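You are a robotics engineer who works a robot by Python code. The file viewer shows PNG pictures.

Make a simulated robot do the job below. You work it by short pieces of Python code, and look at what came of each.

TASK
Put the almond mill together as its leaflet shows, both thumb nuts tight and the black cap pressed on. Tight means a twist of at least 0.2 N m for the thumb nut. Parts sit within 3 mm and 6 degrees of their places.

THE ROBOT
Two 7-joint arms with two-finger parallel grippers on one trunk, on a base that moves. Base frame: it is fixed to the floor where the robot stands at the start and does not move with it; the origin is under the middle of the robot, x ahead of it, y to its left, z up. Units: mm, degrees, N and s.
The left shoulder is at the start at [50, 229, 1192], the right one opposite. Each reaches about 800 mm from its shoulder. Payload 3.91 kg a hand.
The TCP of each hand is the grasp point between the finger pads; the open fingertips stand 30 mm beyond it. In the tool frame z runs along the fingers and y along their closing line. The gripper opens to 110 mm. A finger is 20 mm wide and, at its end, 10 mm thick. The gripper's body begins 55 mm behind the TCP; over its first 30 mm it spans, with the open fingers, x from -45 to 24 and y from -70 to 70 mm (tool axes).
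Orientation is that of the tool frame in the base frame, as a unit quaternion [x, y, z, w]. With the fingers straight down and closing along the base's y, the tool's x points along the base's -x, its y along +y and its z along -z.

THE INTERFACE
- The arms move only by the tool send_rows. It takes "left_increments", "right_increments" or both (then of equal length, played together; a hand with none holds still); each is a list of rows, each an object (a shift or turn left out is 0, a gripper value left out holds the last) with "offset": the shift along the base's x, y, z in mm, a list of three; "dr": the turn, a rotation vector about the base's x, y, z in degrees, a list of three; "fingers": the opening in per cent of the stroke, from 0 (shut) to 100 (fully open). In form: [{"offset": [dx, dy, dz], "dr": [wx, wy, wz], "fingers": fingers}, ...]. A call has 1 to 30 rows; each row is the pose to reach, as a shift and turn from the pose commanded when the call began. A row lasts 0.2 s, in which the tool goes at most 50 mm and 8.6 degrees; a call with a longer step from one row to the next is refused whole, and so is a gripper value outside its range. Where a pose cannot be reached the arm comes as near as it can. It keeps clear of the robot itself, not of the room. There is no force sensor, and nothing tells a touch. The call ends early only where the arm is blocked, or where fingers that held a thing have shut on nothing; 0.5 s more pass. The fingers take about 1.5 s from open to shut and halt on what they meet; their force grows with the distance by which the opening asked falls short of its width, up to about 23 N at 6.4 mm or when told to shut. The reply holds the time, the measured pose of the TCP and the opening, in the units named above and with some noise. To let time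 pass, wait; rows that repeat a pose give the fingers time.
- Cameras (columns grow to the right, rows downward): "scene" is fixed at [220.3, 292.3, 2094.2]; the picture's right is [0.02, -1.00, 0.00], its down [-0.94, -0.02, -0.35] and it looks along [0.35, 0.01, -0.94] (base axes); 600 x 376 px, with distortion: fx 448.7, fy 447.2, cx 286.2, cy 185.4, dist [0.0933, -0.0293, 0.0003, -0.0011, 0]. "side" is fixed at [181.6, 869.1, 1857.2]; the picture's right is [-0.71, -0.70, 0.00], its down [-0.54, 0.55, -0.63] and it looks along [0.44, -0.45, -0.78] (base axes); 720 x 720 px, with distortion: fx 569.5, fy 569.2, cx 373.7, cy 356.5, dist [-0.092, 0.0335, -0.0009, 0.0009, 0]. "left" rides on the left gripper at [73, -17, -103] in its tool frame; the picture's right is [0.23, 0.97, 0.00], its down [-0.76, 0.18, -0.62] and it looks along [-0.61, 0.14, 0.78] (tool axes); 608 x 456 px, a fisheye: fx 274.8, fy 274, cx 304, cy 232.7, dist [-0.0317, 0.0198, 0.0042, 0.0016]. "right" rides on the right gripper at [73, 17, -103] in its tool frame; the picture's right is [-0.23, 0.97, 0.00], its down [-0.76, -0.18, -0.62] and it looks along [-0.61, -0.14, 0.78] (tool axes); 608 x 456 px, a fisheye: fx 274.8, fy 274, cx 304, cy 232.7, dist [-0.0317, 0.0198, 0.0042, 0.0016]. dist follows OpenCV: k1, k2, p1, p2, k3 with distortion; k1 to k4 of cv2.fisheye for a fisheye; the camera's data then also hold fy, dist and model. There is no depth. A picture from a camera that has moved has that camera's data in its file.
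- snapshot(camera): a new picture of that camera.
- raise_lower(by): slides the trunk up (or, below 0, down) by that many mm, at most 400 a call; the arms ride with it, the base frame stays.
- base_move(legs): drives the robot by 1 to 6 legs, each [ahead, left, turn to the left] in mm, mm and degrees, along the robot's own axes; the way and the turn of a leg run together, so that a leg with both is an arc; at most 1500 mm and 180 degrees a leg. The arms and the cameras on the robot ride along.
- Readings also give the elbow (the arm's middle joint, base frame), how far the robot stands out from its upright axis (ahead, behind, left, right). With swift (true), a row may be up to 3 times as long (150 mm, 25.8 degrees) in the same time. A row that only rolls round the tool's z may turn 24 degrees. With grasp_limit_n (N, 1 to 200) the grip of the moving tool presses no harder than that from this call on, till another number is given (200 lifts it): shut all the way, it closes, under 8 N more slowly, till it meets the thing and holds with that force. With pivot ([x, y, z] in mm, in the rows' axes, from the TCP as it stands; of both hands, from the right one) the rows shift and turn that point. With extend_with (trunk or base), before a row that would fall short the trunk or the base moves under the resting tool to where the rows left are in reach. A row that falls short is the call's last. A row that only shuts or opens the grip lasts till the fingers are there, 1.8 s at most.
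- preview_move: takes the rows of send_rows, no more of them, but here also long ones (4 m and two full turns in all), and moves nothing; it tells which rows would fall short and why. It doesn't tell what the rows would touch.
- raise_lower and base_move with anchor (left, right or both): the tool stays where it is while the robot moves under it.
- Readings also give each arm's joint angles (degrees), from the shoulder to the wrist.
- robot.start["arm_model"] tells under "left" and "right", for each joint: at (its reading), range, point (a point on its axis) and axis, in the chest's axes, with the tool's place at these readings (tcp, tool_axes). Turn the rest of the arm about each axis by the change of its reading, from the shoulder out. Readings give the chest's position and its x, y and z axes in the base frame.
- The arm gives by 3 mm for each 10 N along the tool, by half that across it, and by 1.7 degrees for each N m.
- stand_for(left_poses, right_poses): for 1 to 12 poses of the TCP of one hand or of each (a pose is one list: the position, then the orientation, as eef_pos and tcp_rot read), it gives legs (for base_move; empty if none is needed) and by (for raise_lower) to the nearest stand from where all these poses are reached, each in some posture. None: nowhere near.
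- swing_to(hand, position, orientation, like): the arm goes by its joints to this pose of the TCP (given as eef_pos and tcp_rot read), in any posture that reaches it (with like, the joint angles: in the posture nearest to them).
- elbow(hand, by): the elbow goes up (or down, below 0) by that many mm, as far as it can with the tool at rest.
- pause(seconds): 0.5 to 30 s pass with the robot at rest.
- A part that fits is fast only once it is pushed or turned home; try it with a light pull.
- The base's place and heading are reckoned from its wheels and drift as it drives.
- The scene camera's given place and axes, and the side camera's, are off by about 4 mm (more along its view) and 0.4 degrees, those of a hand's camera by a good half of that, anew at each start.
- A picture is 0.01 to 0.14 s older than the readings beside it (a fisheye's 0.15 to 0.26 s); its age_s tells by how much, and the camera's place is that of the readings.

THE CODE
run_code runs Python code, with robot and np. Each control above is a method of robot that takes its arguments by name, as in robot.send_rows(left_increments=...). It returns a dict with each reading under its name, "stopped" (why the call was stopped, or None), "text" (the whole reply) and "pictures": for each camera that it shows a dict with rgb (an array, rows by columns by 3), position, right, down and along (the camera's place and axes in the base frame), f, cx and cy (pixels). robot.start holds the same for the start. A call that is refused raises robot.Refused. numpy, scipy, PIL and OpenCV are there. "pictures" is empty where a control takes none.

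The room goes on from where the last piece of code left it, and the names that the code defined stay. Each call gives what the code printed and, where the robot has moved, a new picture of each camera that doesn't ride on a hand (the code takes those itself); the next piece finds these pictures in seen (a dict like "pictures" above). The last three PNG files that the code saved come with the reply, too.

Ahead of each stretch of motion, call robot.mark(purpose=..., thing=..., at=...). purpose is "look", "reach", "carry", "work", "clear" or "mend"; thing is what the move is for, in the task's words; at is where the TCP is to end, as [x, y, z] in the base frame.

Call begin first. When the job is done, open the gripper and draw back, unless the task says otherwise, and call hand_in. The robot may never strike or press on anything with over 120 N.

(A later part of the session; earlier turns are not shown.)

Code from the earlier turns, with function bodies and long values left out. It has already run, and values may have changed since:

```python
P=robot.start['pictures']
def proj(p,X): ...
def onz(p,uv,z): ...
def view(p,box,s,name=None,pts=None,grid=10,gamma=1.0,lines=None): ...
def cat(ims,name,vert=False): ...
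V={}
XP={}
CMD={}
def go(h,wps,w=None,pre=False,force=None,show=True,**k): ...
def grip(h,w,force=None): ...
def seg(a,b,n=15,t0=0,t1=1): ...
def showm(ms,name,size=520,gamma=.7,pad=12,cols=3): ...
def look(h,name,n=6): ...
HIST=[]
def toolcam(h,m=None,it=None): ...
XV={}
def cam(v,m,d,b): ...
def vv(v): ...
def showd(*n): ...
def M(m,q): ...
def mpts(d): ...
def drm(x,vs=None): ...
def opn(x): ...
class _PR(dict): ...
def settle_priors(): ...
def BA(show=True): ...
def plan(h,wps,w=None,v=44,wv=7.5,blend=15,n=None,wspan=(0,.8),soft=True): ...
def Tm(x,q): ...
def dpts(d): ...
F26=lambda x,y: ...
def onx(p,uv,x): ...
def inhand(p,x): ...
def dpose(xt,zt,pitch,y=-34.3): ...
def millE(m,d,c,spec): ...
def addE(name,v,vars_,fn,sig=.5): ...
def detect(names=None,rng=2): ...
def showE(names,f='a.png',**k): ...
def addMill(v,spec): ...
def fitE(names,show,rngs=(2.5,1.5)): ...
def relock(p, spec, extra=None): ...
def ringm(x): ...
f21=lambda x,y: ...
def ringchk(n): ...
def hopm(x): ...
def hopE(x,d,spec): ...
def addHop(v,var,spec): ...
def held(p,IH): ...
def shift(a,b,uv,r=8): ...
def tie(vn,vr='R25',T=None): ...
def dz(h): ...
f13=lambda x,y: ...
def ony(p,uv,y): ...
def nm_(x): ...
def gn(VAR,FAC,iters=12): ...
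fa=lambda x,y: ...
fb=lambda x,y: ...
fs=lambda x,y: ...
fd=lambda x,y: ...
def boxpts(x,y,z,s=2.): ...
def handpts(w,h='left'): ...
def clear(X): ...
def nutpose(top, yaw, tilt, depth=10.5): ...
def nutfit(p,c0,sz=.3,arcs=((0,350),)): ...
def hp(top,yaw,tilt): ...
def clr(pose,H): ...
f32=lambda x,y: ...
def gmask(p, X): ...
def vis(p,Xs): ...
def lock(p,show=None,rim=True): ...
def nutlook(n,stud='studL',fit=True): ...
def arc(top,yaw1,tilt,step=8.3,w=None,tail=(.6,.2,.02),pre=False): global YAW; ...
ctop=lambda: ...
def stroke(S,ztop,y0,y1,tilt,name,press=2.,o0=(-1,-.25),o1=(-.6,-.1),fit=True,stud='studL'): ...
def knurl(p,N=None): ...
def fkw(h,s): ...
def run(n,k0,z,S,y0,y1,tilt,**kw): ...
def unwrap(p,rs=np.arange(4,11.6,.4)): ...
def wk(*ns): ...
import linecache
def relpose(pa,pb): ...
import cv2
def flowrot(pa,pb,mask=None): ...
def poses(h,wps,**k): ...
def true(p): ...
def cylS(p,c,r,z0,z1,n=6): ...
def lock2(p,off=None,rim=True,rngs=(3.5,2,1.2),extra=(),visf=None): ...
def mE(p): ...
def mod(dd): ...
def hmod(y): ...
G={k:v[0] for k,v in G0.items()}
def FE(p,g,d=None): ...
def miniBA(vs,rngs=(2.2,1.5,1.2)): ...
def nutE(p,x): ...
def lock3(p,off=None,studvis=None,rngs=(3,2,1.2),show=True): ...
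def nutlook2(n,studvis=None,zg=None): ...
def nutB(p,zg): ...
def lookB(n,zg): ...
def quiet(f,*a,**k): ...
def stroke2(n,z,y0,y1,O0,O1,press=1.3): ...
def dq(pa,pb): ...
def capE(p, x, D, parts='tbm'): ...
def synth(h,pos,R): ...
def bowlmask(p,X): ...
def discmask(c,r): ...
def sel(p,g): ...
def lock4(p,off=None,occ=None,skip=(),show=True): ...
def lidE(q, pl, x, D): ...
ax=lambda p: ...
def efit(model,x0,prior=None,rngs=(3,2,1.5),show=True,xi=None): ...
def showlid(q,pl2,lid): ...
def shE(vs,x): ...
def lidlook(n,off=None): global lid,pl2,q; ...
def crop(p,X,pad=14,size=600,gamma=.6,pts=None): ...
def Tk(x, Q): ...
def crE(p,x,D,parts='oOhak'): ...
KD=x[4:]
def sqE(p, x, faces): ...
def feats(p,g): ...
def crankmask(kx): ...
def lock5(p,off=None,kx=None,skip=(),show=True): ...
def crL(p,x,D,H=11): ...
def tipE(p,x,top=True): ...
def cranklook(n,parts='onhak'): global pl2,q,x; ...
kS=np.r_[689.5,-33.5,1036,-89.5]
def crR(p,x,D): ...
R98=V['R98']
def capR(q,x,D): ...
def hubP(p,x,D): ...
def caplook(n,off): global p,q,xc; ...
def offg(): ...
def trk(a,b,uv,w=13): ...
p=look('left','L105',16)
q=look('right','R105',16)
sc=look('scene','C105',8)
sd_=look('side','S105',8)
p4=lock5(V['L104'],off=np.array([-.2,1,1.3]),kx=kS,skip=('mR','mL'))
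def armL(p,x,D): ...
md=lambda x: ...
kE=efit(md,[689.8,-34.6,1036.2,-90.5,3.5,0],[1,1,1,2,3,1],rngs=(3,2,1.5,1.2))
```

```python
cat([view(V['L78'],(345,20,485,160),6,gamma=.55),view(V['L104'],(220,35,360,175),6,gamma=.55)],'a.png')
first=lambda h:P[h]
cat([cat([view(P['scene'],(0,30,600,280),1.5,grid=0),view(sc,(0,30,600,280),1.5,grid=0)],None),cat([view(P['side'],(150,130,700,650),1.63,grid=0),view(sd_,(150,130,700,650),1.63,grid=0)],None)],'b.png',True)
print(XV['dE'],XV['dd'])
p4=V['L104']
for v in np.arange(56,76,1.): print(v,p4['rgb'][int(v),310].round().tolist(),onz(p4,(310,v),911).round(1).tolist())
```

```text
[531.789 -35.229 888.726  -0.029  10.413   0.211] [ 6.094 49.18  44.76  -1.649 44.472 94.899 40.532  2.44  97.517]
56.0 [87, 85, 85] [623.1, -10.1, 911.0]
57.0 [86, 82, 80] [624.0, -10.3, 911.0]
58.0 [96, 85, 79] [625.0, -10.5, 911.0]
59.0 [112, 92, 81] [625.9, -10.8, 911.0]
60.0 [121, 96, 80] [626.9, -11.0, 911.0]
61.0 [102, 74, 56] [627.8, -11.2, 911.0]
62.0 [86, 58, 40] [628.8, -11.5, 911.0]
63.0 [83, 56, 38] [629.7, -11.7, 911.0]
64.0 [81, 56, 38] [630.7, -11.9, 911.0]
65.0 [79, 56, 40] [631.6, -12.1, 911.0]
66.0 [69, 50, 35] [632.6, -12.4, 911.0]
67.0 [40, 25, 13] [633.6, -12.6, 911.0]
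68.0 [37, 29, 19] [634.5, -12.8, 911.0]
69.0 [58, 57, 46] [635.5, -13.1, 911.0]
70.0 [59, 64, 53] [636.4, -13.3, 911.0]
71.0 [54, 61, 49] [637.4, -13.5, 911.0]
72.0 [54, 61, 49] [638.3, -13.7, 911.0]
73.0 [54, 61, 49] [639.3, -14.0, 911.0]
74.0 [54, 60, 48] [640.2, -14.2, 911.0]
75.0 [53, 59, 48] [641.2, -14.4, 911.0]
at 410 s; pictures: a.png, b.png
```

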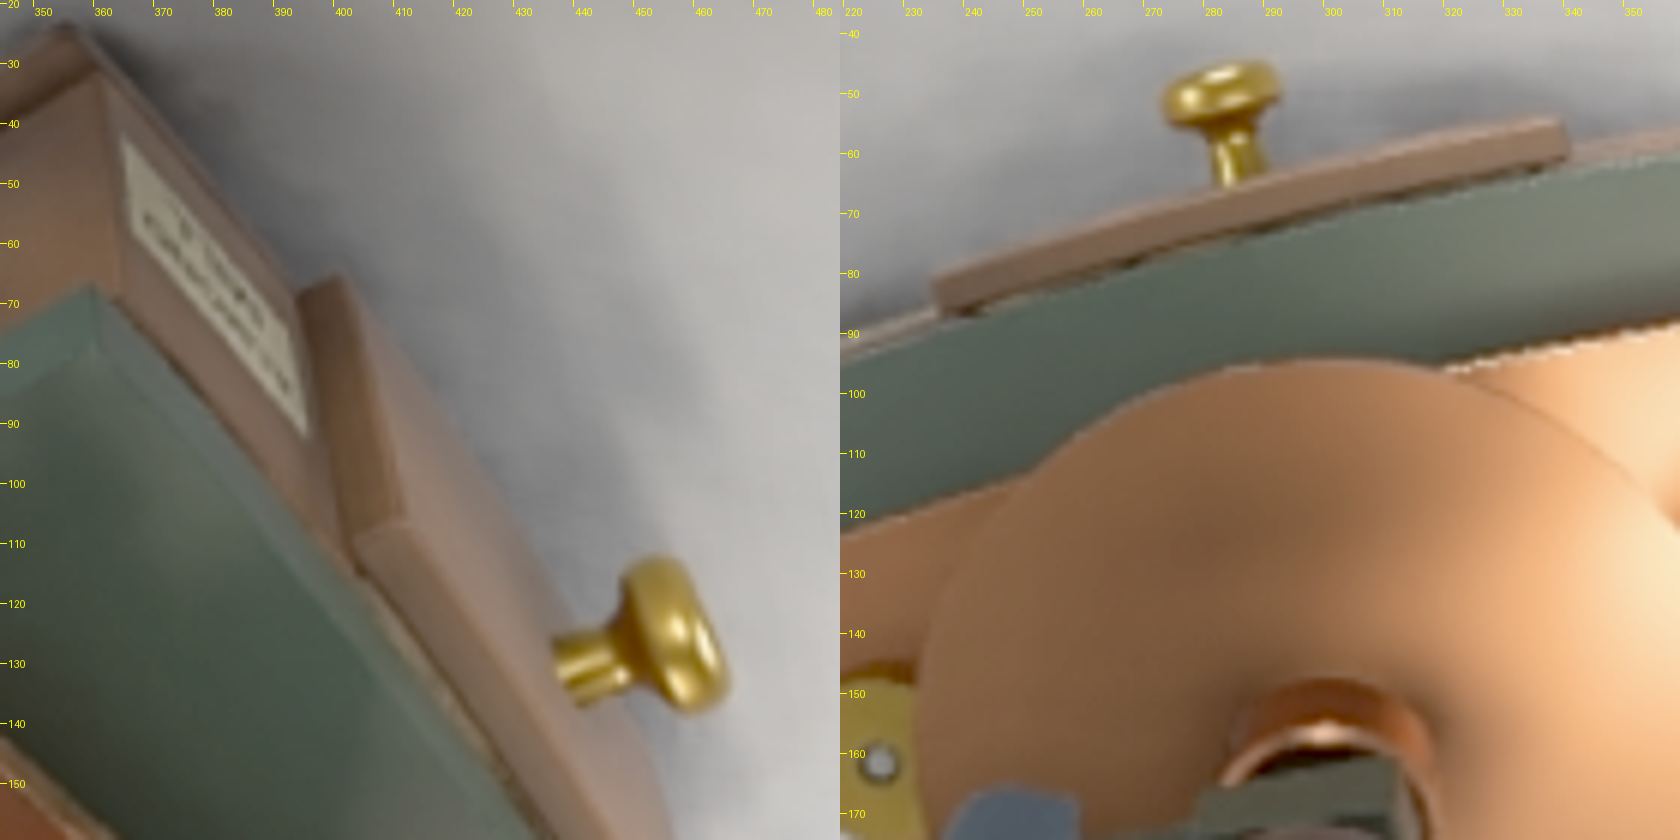

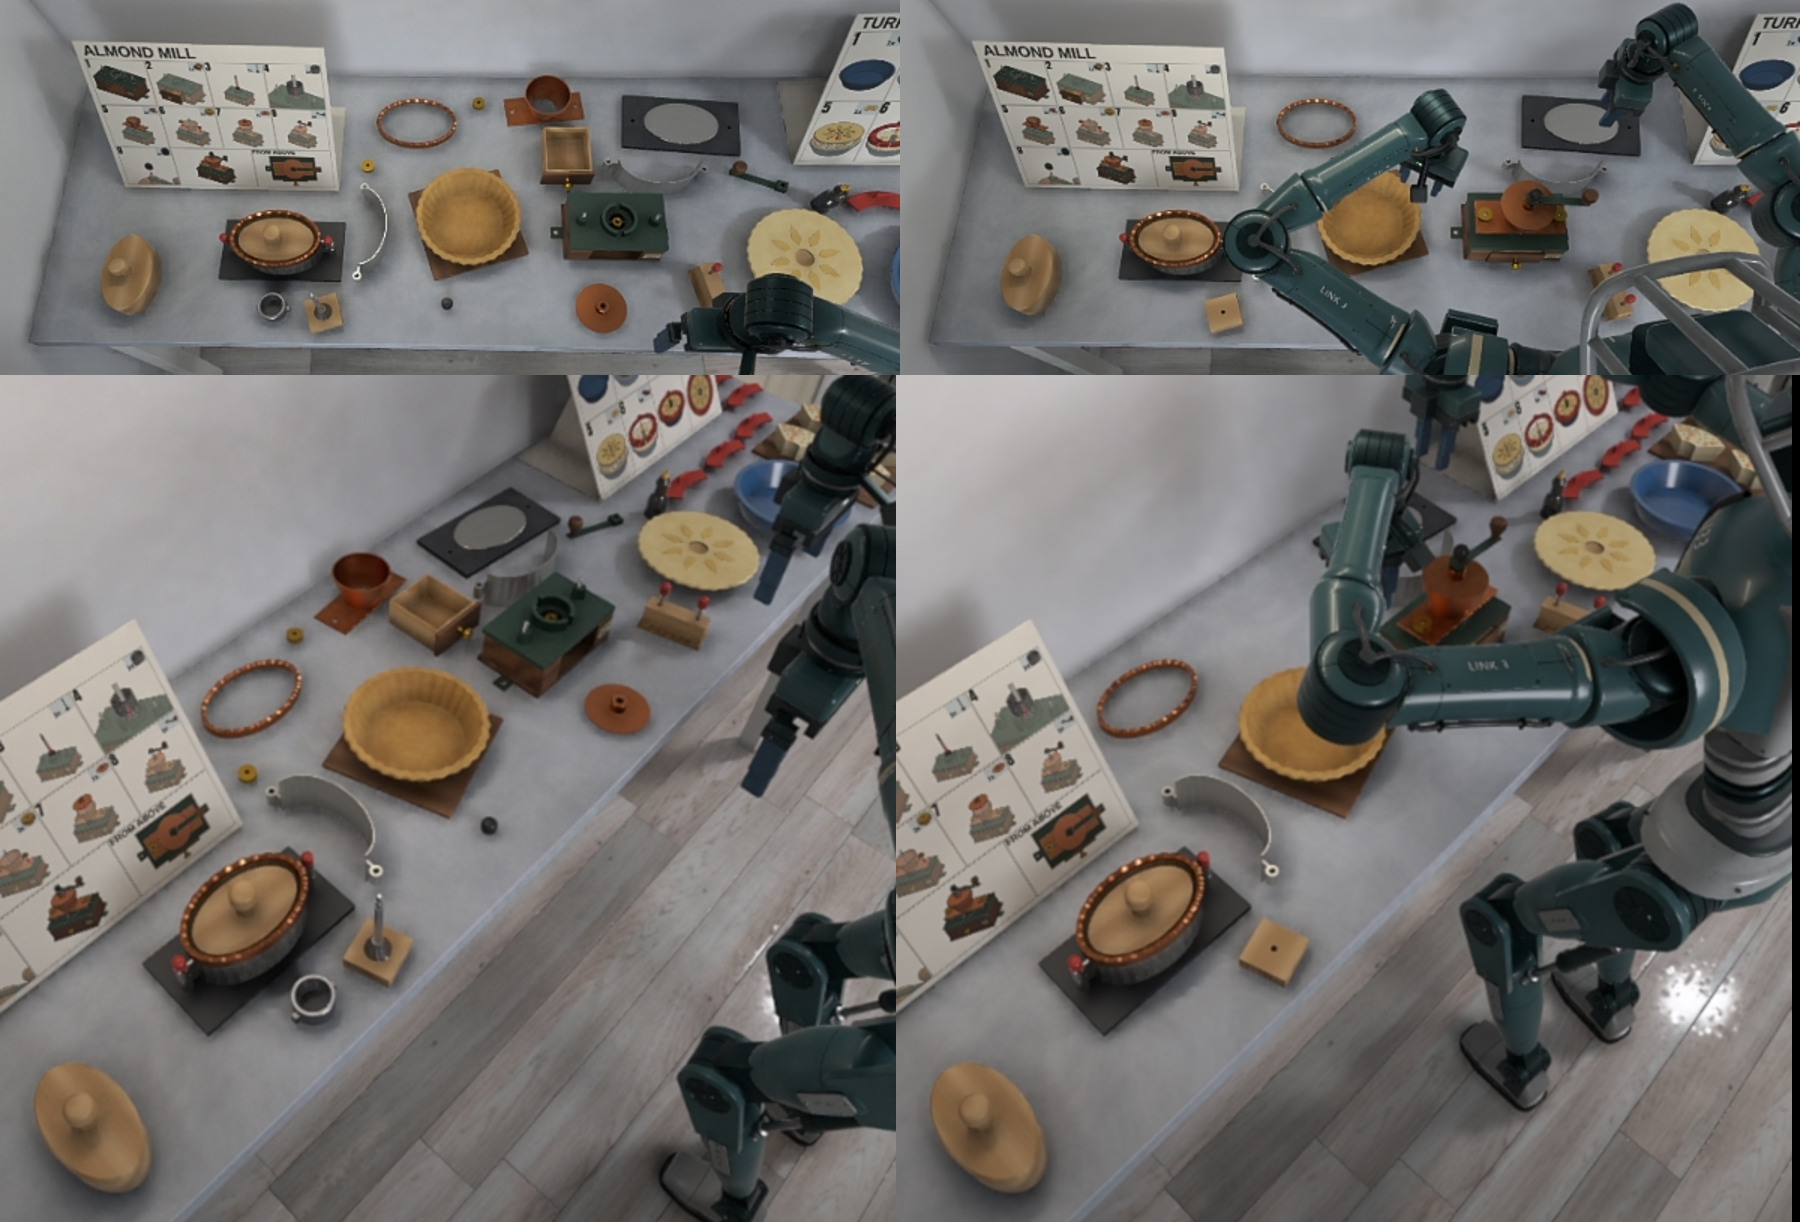

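```python
m=np.r_[XV['mill'][:3],G['myaw']]
def drE(p,x,which):
    # x: back face, front face, top z (mill frame)
    o=[]
    for k,y0,y1 in which: o.append((p,M(m,seg((x[k],y0,x[2]),(x[k],y1,x[2]),12))))
    return o
l78=V['L78']
print('top corners in L78',[ (onz(l78,uv,z)-m[:3]).round(1).tolist() for uv in((403.3,109.3),(412,106)) for z in(909,911,913)])
print('wall foot/top',(onz(l78,(364.7,69.5),915.3)-m[:3]).round(1),(onz(l78,(359.8,66.8),915.4)-m[:3]).round(1),(onz(l78,(359.8,77),925.2)-m[:3]).round(1))
md=lambda x:drE(l78,x,[(0,-44,-10),(1,-44,-25)])+drE(V['L104'],x,[(0,-40,40)])+drE(V['R97'],x,[(1,-44,-25)])+drE(V['L105'],x,[(0,-40,40)])
xd=efit(md,[-55.5,-61.5,-14],[2,2,3],rngs=(2.5,1.5,1.2)); print('plate front',-G['F'])
showm(md(xd),'b.png',450,gamma=.55,cols=4)
ims=[]
for n in('L13','L14','L20','L22','L28','L32','L51b','L105'):
    v=V[n]; X=M(m,np.vstack([seg((xd[1],-49,xd[2]),(xd[1],49,xd[2]),14),seg((-G['F'],-49,0),(-G['F'],49,0),14)])); ims.append(crop(v,X,12,440,pts=X))
cat([cat(ims[:4],None),cat(ims[4:],None)],'a.png',True)
```

```text
top corners in L78 [[-54.6, -45.7, -16.2], [-55.2, -47.3, -14.2], [-55.9, -48.9, -12.2], [-60.4, -45.4, -16.2], [-61.0, -47.0, -14.2], [-61.5, -48.7, -12.2]]
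wall foot/top [-54.2 -84.8  -9.9] [-53.2 -87.5  -9.8] [-53.1 -87.9   0. ]
[-56.08 -61.91  -9.41] +- [0.11 0.08 0.27] med px 0.3 n [11, 12, 9, 12, 12]
plate front -53.73418938334473
at 410 s; pictures: b.png, a.png
```

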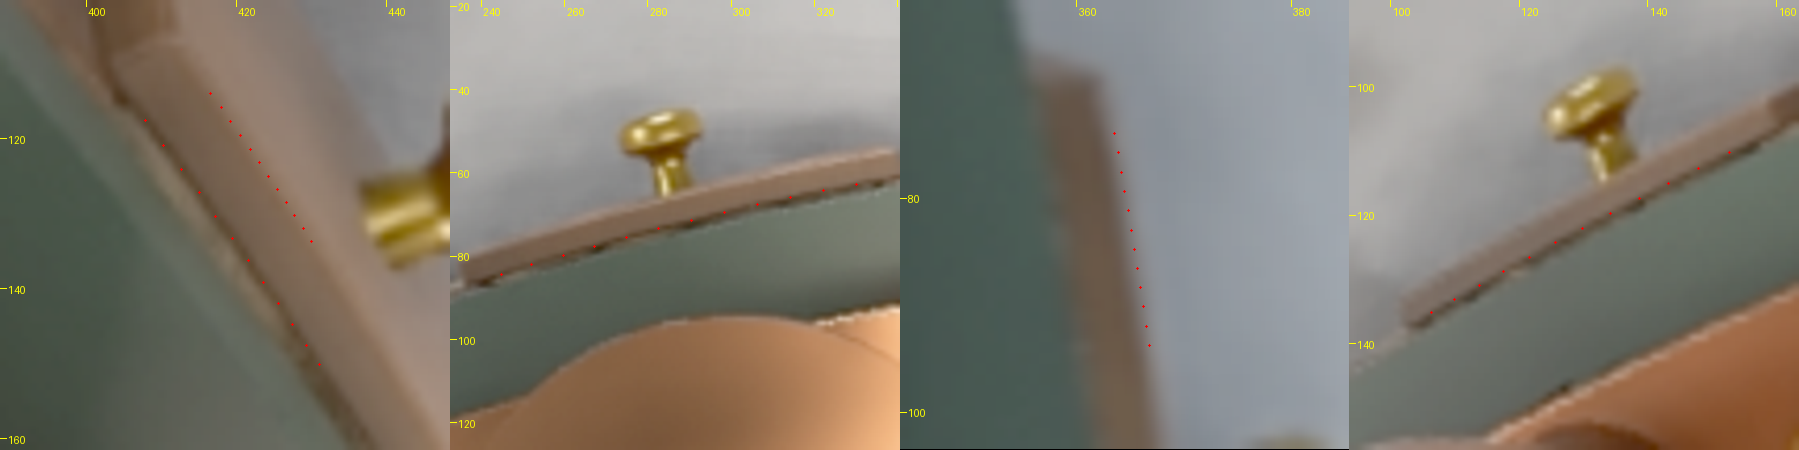

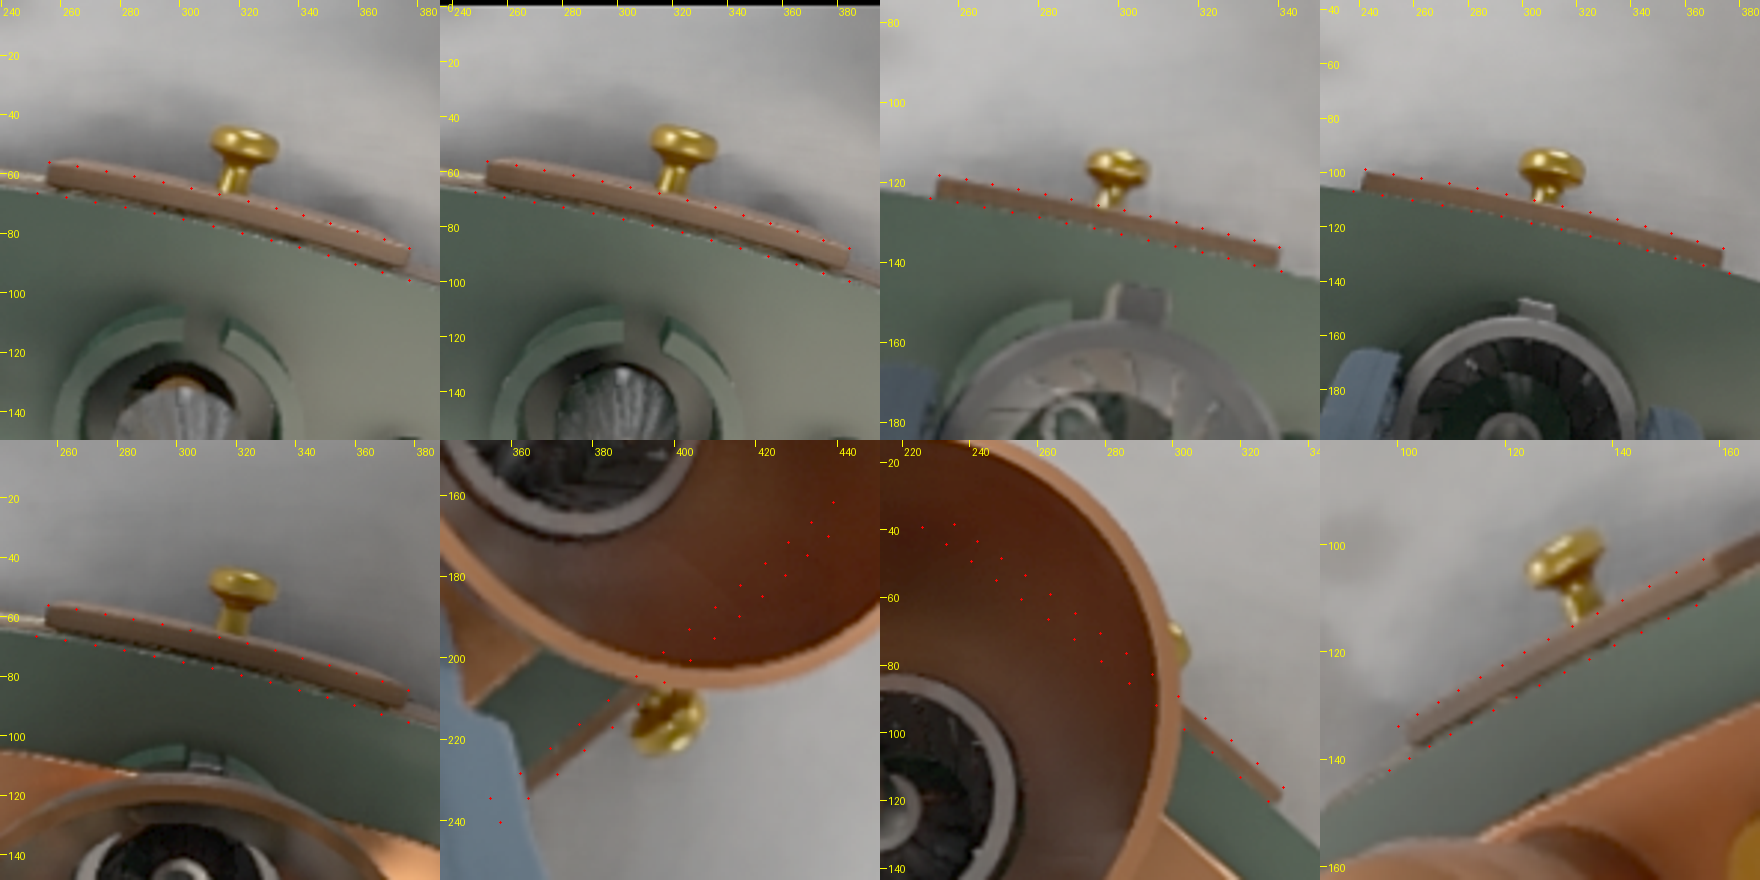

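```python
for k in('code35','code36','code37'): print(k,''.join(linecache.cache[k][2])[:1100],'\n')
for h,c,p_,rd,st in HIST:
    if h=='left' and st['left_gripper_width']>80 and st['clock']<75: print(st['clock'],c.round(1),(p_-c).round(1),(rd-c).round(1),(fkw('left',st)-c).round(1),st['left_gripper_width'])
```

```text
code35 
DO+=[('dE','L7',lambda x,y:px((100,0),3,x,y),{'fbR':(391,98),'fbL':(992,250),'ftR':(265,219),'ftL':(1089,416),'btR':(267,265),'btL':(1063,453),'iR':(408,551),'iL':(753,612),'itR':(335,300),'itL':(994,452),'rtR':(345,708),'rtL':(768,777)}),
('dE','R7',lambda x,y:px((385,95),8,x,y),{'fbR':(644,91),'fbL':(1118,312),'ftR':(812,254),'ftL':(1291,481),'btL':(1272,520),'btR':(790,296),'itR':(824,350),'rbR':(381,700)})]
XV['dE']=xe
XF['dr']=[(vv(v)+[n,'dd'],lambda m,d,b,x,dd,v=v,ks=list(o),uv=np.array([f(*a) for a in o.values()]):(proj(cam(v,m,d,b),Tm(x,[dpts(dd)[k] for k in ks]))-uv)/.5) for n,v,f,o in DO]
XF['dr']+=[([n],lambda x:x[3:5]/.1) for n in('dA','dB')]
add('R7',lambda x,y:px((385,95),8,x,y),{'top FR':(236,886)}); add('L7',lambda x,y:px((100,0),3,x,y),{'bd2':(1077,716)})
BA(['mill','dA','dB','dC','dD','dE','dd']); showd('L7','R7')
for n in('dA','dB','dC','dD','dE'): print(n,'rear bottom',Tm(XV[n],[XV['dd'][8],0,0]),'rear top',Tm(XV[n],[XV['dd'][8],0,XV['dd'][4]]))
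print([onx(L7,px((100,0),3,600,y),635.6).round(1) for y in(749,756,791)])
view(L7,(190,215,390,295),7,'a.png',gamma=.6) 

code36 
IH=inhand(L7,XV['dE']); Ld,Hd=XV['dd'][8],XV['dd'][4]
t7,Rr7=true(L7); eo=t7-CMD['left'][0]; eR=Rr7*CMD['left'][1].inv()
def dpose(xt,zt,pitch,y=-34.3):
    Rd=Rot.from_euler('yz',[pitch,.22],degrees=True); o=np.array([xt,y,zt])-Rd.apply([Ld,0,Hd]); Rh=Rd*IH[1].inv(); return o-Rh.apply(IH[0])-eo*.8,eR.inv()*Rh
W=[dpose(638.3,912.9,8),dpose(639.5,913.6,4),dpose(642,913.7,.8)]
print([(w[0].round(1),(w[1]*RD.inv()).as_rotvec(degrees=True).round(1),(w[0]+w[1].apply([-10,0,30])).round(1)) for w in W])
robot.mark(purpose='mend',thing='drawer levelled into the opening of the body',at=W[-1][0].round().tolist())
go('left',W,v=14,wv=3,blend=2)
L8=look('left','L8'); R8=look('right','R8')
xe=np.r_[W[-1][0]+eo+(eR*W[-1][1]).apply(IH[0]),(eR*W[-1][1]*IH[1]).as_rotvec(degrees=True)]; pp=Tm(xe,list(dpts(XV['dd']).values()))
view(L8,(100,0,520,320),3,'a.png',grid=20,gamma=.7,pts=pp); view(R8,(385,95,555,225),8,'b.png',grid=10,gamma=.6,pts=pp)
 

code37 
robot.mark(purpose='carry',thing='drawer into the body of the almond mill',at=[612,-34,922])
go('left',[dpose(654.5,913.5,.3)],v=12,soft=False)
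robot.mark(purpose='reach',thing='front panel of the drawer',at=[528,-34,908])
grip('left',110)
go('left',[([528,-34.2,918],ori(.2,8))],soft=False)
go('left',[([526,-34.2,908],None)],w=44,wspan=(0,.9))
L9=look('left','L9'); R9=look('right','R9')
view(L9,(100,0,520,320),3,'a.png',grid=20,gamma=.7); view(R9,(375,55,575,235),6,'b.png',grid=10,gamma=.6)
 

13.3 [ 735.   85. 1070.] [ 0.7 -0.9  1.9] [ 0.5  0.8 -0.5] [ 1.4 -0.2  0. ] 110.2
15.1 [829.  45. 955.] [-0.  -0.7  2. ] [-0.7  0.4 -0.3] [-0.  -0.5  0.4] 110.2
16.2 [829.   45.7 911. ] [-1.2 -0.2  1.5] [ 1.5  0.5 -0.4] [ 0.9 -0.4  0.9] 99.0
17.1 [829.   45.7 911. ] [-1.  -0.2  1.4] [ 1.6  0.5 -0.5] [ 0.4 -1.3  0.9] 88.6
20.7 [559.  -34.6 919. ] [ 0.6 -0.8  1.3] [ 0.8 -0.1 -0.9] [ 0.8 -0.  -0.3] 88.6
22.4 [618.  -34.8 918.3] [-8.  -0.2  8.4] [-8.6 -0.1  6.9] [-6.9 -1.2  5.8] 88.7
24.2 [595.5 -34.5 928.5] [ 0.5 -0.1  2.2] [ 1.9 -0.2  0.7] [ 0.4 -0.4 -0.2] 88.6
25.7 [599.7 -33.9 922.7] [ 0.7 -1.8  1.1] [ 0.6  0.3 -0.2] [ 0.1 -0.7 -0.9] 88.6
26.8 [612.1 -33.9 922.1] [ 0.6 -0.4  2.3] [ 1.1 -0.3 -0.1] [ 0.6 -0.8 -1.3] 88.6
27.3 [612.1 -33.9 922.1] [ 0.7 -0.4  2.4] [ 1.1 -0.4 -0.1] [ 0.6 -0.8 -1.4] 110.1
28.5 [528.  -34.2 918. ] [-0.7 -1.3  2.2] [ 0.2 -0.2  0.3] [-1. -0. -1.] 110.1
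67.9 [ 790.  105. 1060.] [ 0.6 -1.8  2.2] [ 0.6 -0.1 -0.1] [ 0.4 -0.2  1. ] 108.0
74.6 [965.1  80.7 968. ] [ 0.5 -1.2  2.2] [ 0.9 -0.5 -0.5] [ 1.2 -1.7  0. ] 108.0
at 410 s; pictures: none, as the robot has not moved
```

```python
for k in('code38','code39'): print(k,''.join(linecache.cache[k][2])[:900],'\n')
for h,c,p_,rd,st in HIST:
    if h=='left' and 28<st['clock']<40: print(st['clock'],c.round(1),(p_-c).round(1),(rd-c).round(1),(fkw('left',st)-c).round(1),st['left_gripper_width'])
```

```text
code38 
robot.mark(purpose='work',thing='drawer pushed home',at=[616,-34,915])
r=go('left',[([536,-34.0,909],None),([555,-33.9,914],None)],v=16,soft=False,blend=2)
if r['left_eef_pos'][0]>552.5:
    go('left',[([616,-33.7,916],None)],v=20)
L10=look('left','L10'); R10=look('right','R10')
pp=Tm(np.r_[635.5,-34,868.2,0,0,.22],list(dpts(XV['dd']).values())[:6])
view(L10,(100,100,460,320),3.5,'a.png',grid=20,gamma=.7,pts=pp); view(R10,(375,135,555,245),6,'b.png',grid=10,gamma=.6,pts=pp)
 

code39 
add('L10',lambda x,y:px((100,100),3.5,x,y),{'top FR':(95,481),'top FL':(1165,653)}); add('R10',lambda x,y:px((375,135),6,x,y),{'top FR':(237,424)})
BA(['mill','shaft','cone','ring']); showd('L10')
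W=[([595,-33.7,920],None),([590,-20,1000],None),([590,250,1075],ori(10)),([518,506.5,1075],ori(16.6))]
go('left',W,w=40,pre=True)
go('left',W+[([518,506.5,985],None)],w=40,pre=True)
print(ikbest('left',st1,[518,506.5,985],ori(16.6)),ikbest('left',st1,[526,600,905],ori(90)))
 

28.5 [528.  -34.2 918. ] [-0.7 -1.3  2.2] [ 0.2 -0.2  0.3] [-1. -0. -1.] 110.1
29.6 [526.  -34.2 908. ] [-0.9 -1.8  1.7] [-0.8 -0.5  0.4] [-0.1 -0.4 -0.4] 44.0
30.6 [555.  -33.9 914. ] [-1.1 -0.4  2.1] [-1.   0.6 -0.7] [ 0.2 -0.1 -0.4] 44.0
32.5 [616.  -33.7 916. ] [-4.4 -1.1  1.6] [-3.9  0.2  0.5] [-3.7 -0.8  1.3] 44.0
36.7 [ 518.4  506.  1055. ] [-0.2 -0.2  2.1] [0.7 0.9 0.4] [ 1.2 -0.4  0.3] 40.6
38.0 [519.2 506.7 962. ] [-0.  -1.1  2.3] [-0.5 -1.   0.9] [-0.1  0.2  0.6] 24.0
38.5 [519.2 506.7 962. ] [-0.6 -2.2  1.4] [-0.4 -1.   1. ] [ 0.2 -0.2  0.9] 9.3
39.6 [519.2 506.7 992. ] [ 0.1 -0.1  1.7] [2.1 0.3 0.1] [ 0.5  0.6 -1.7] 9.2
at 410 s; pictures: none, as the robot has not moved
```

Request:
hand_in()

```text
Handed in.
```

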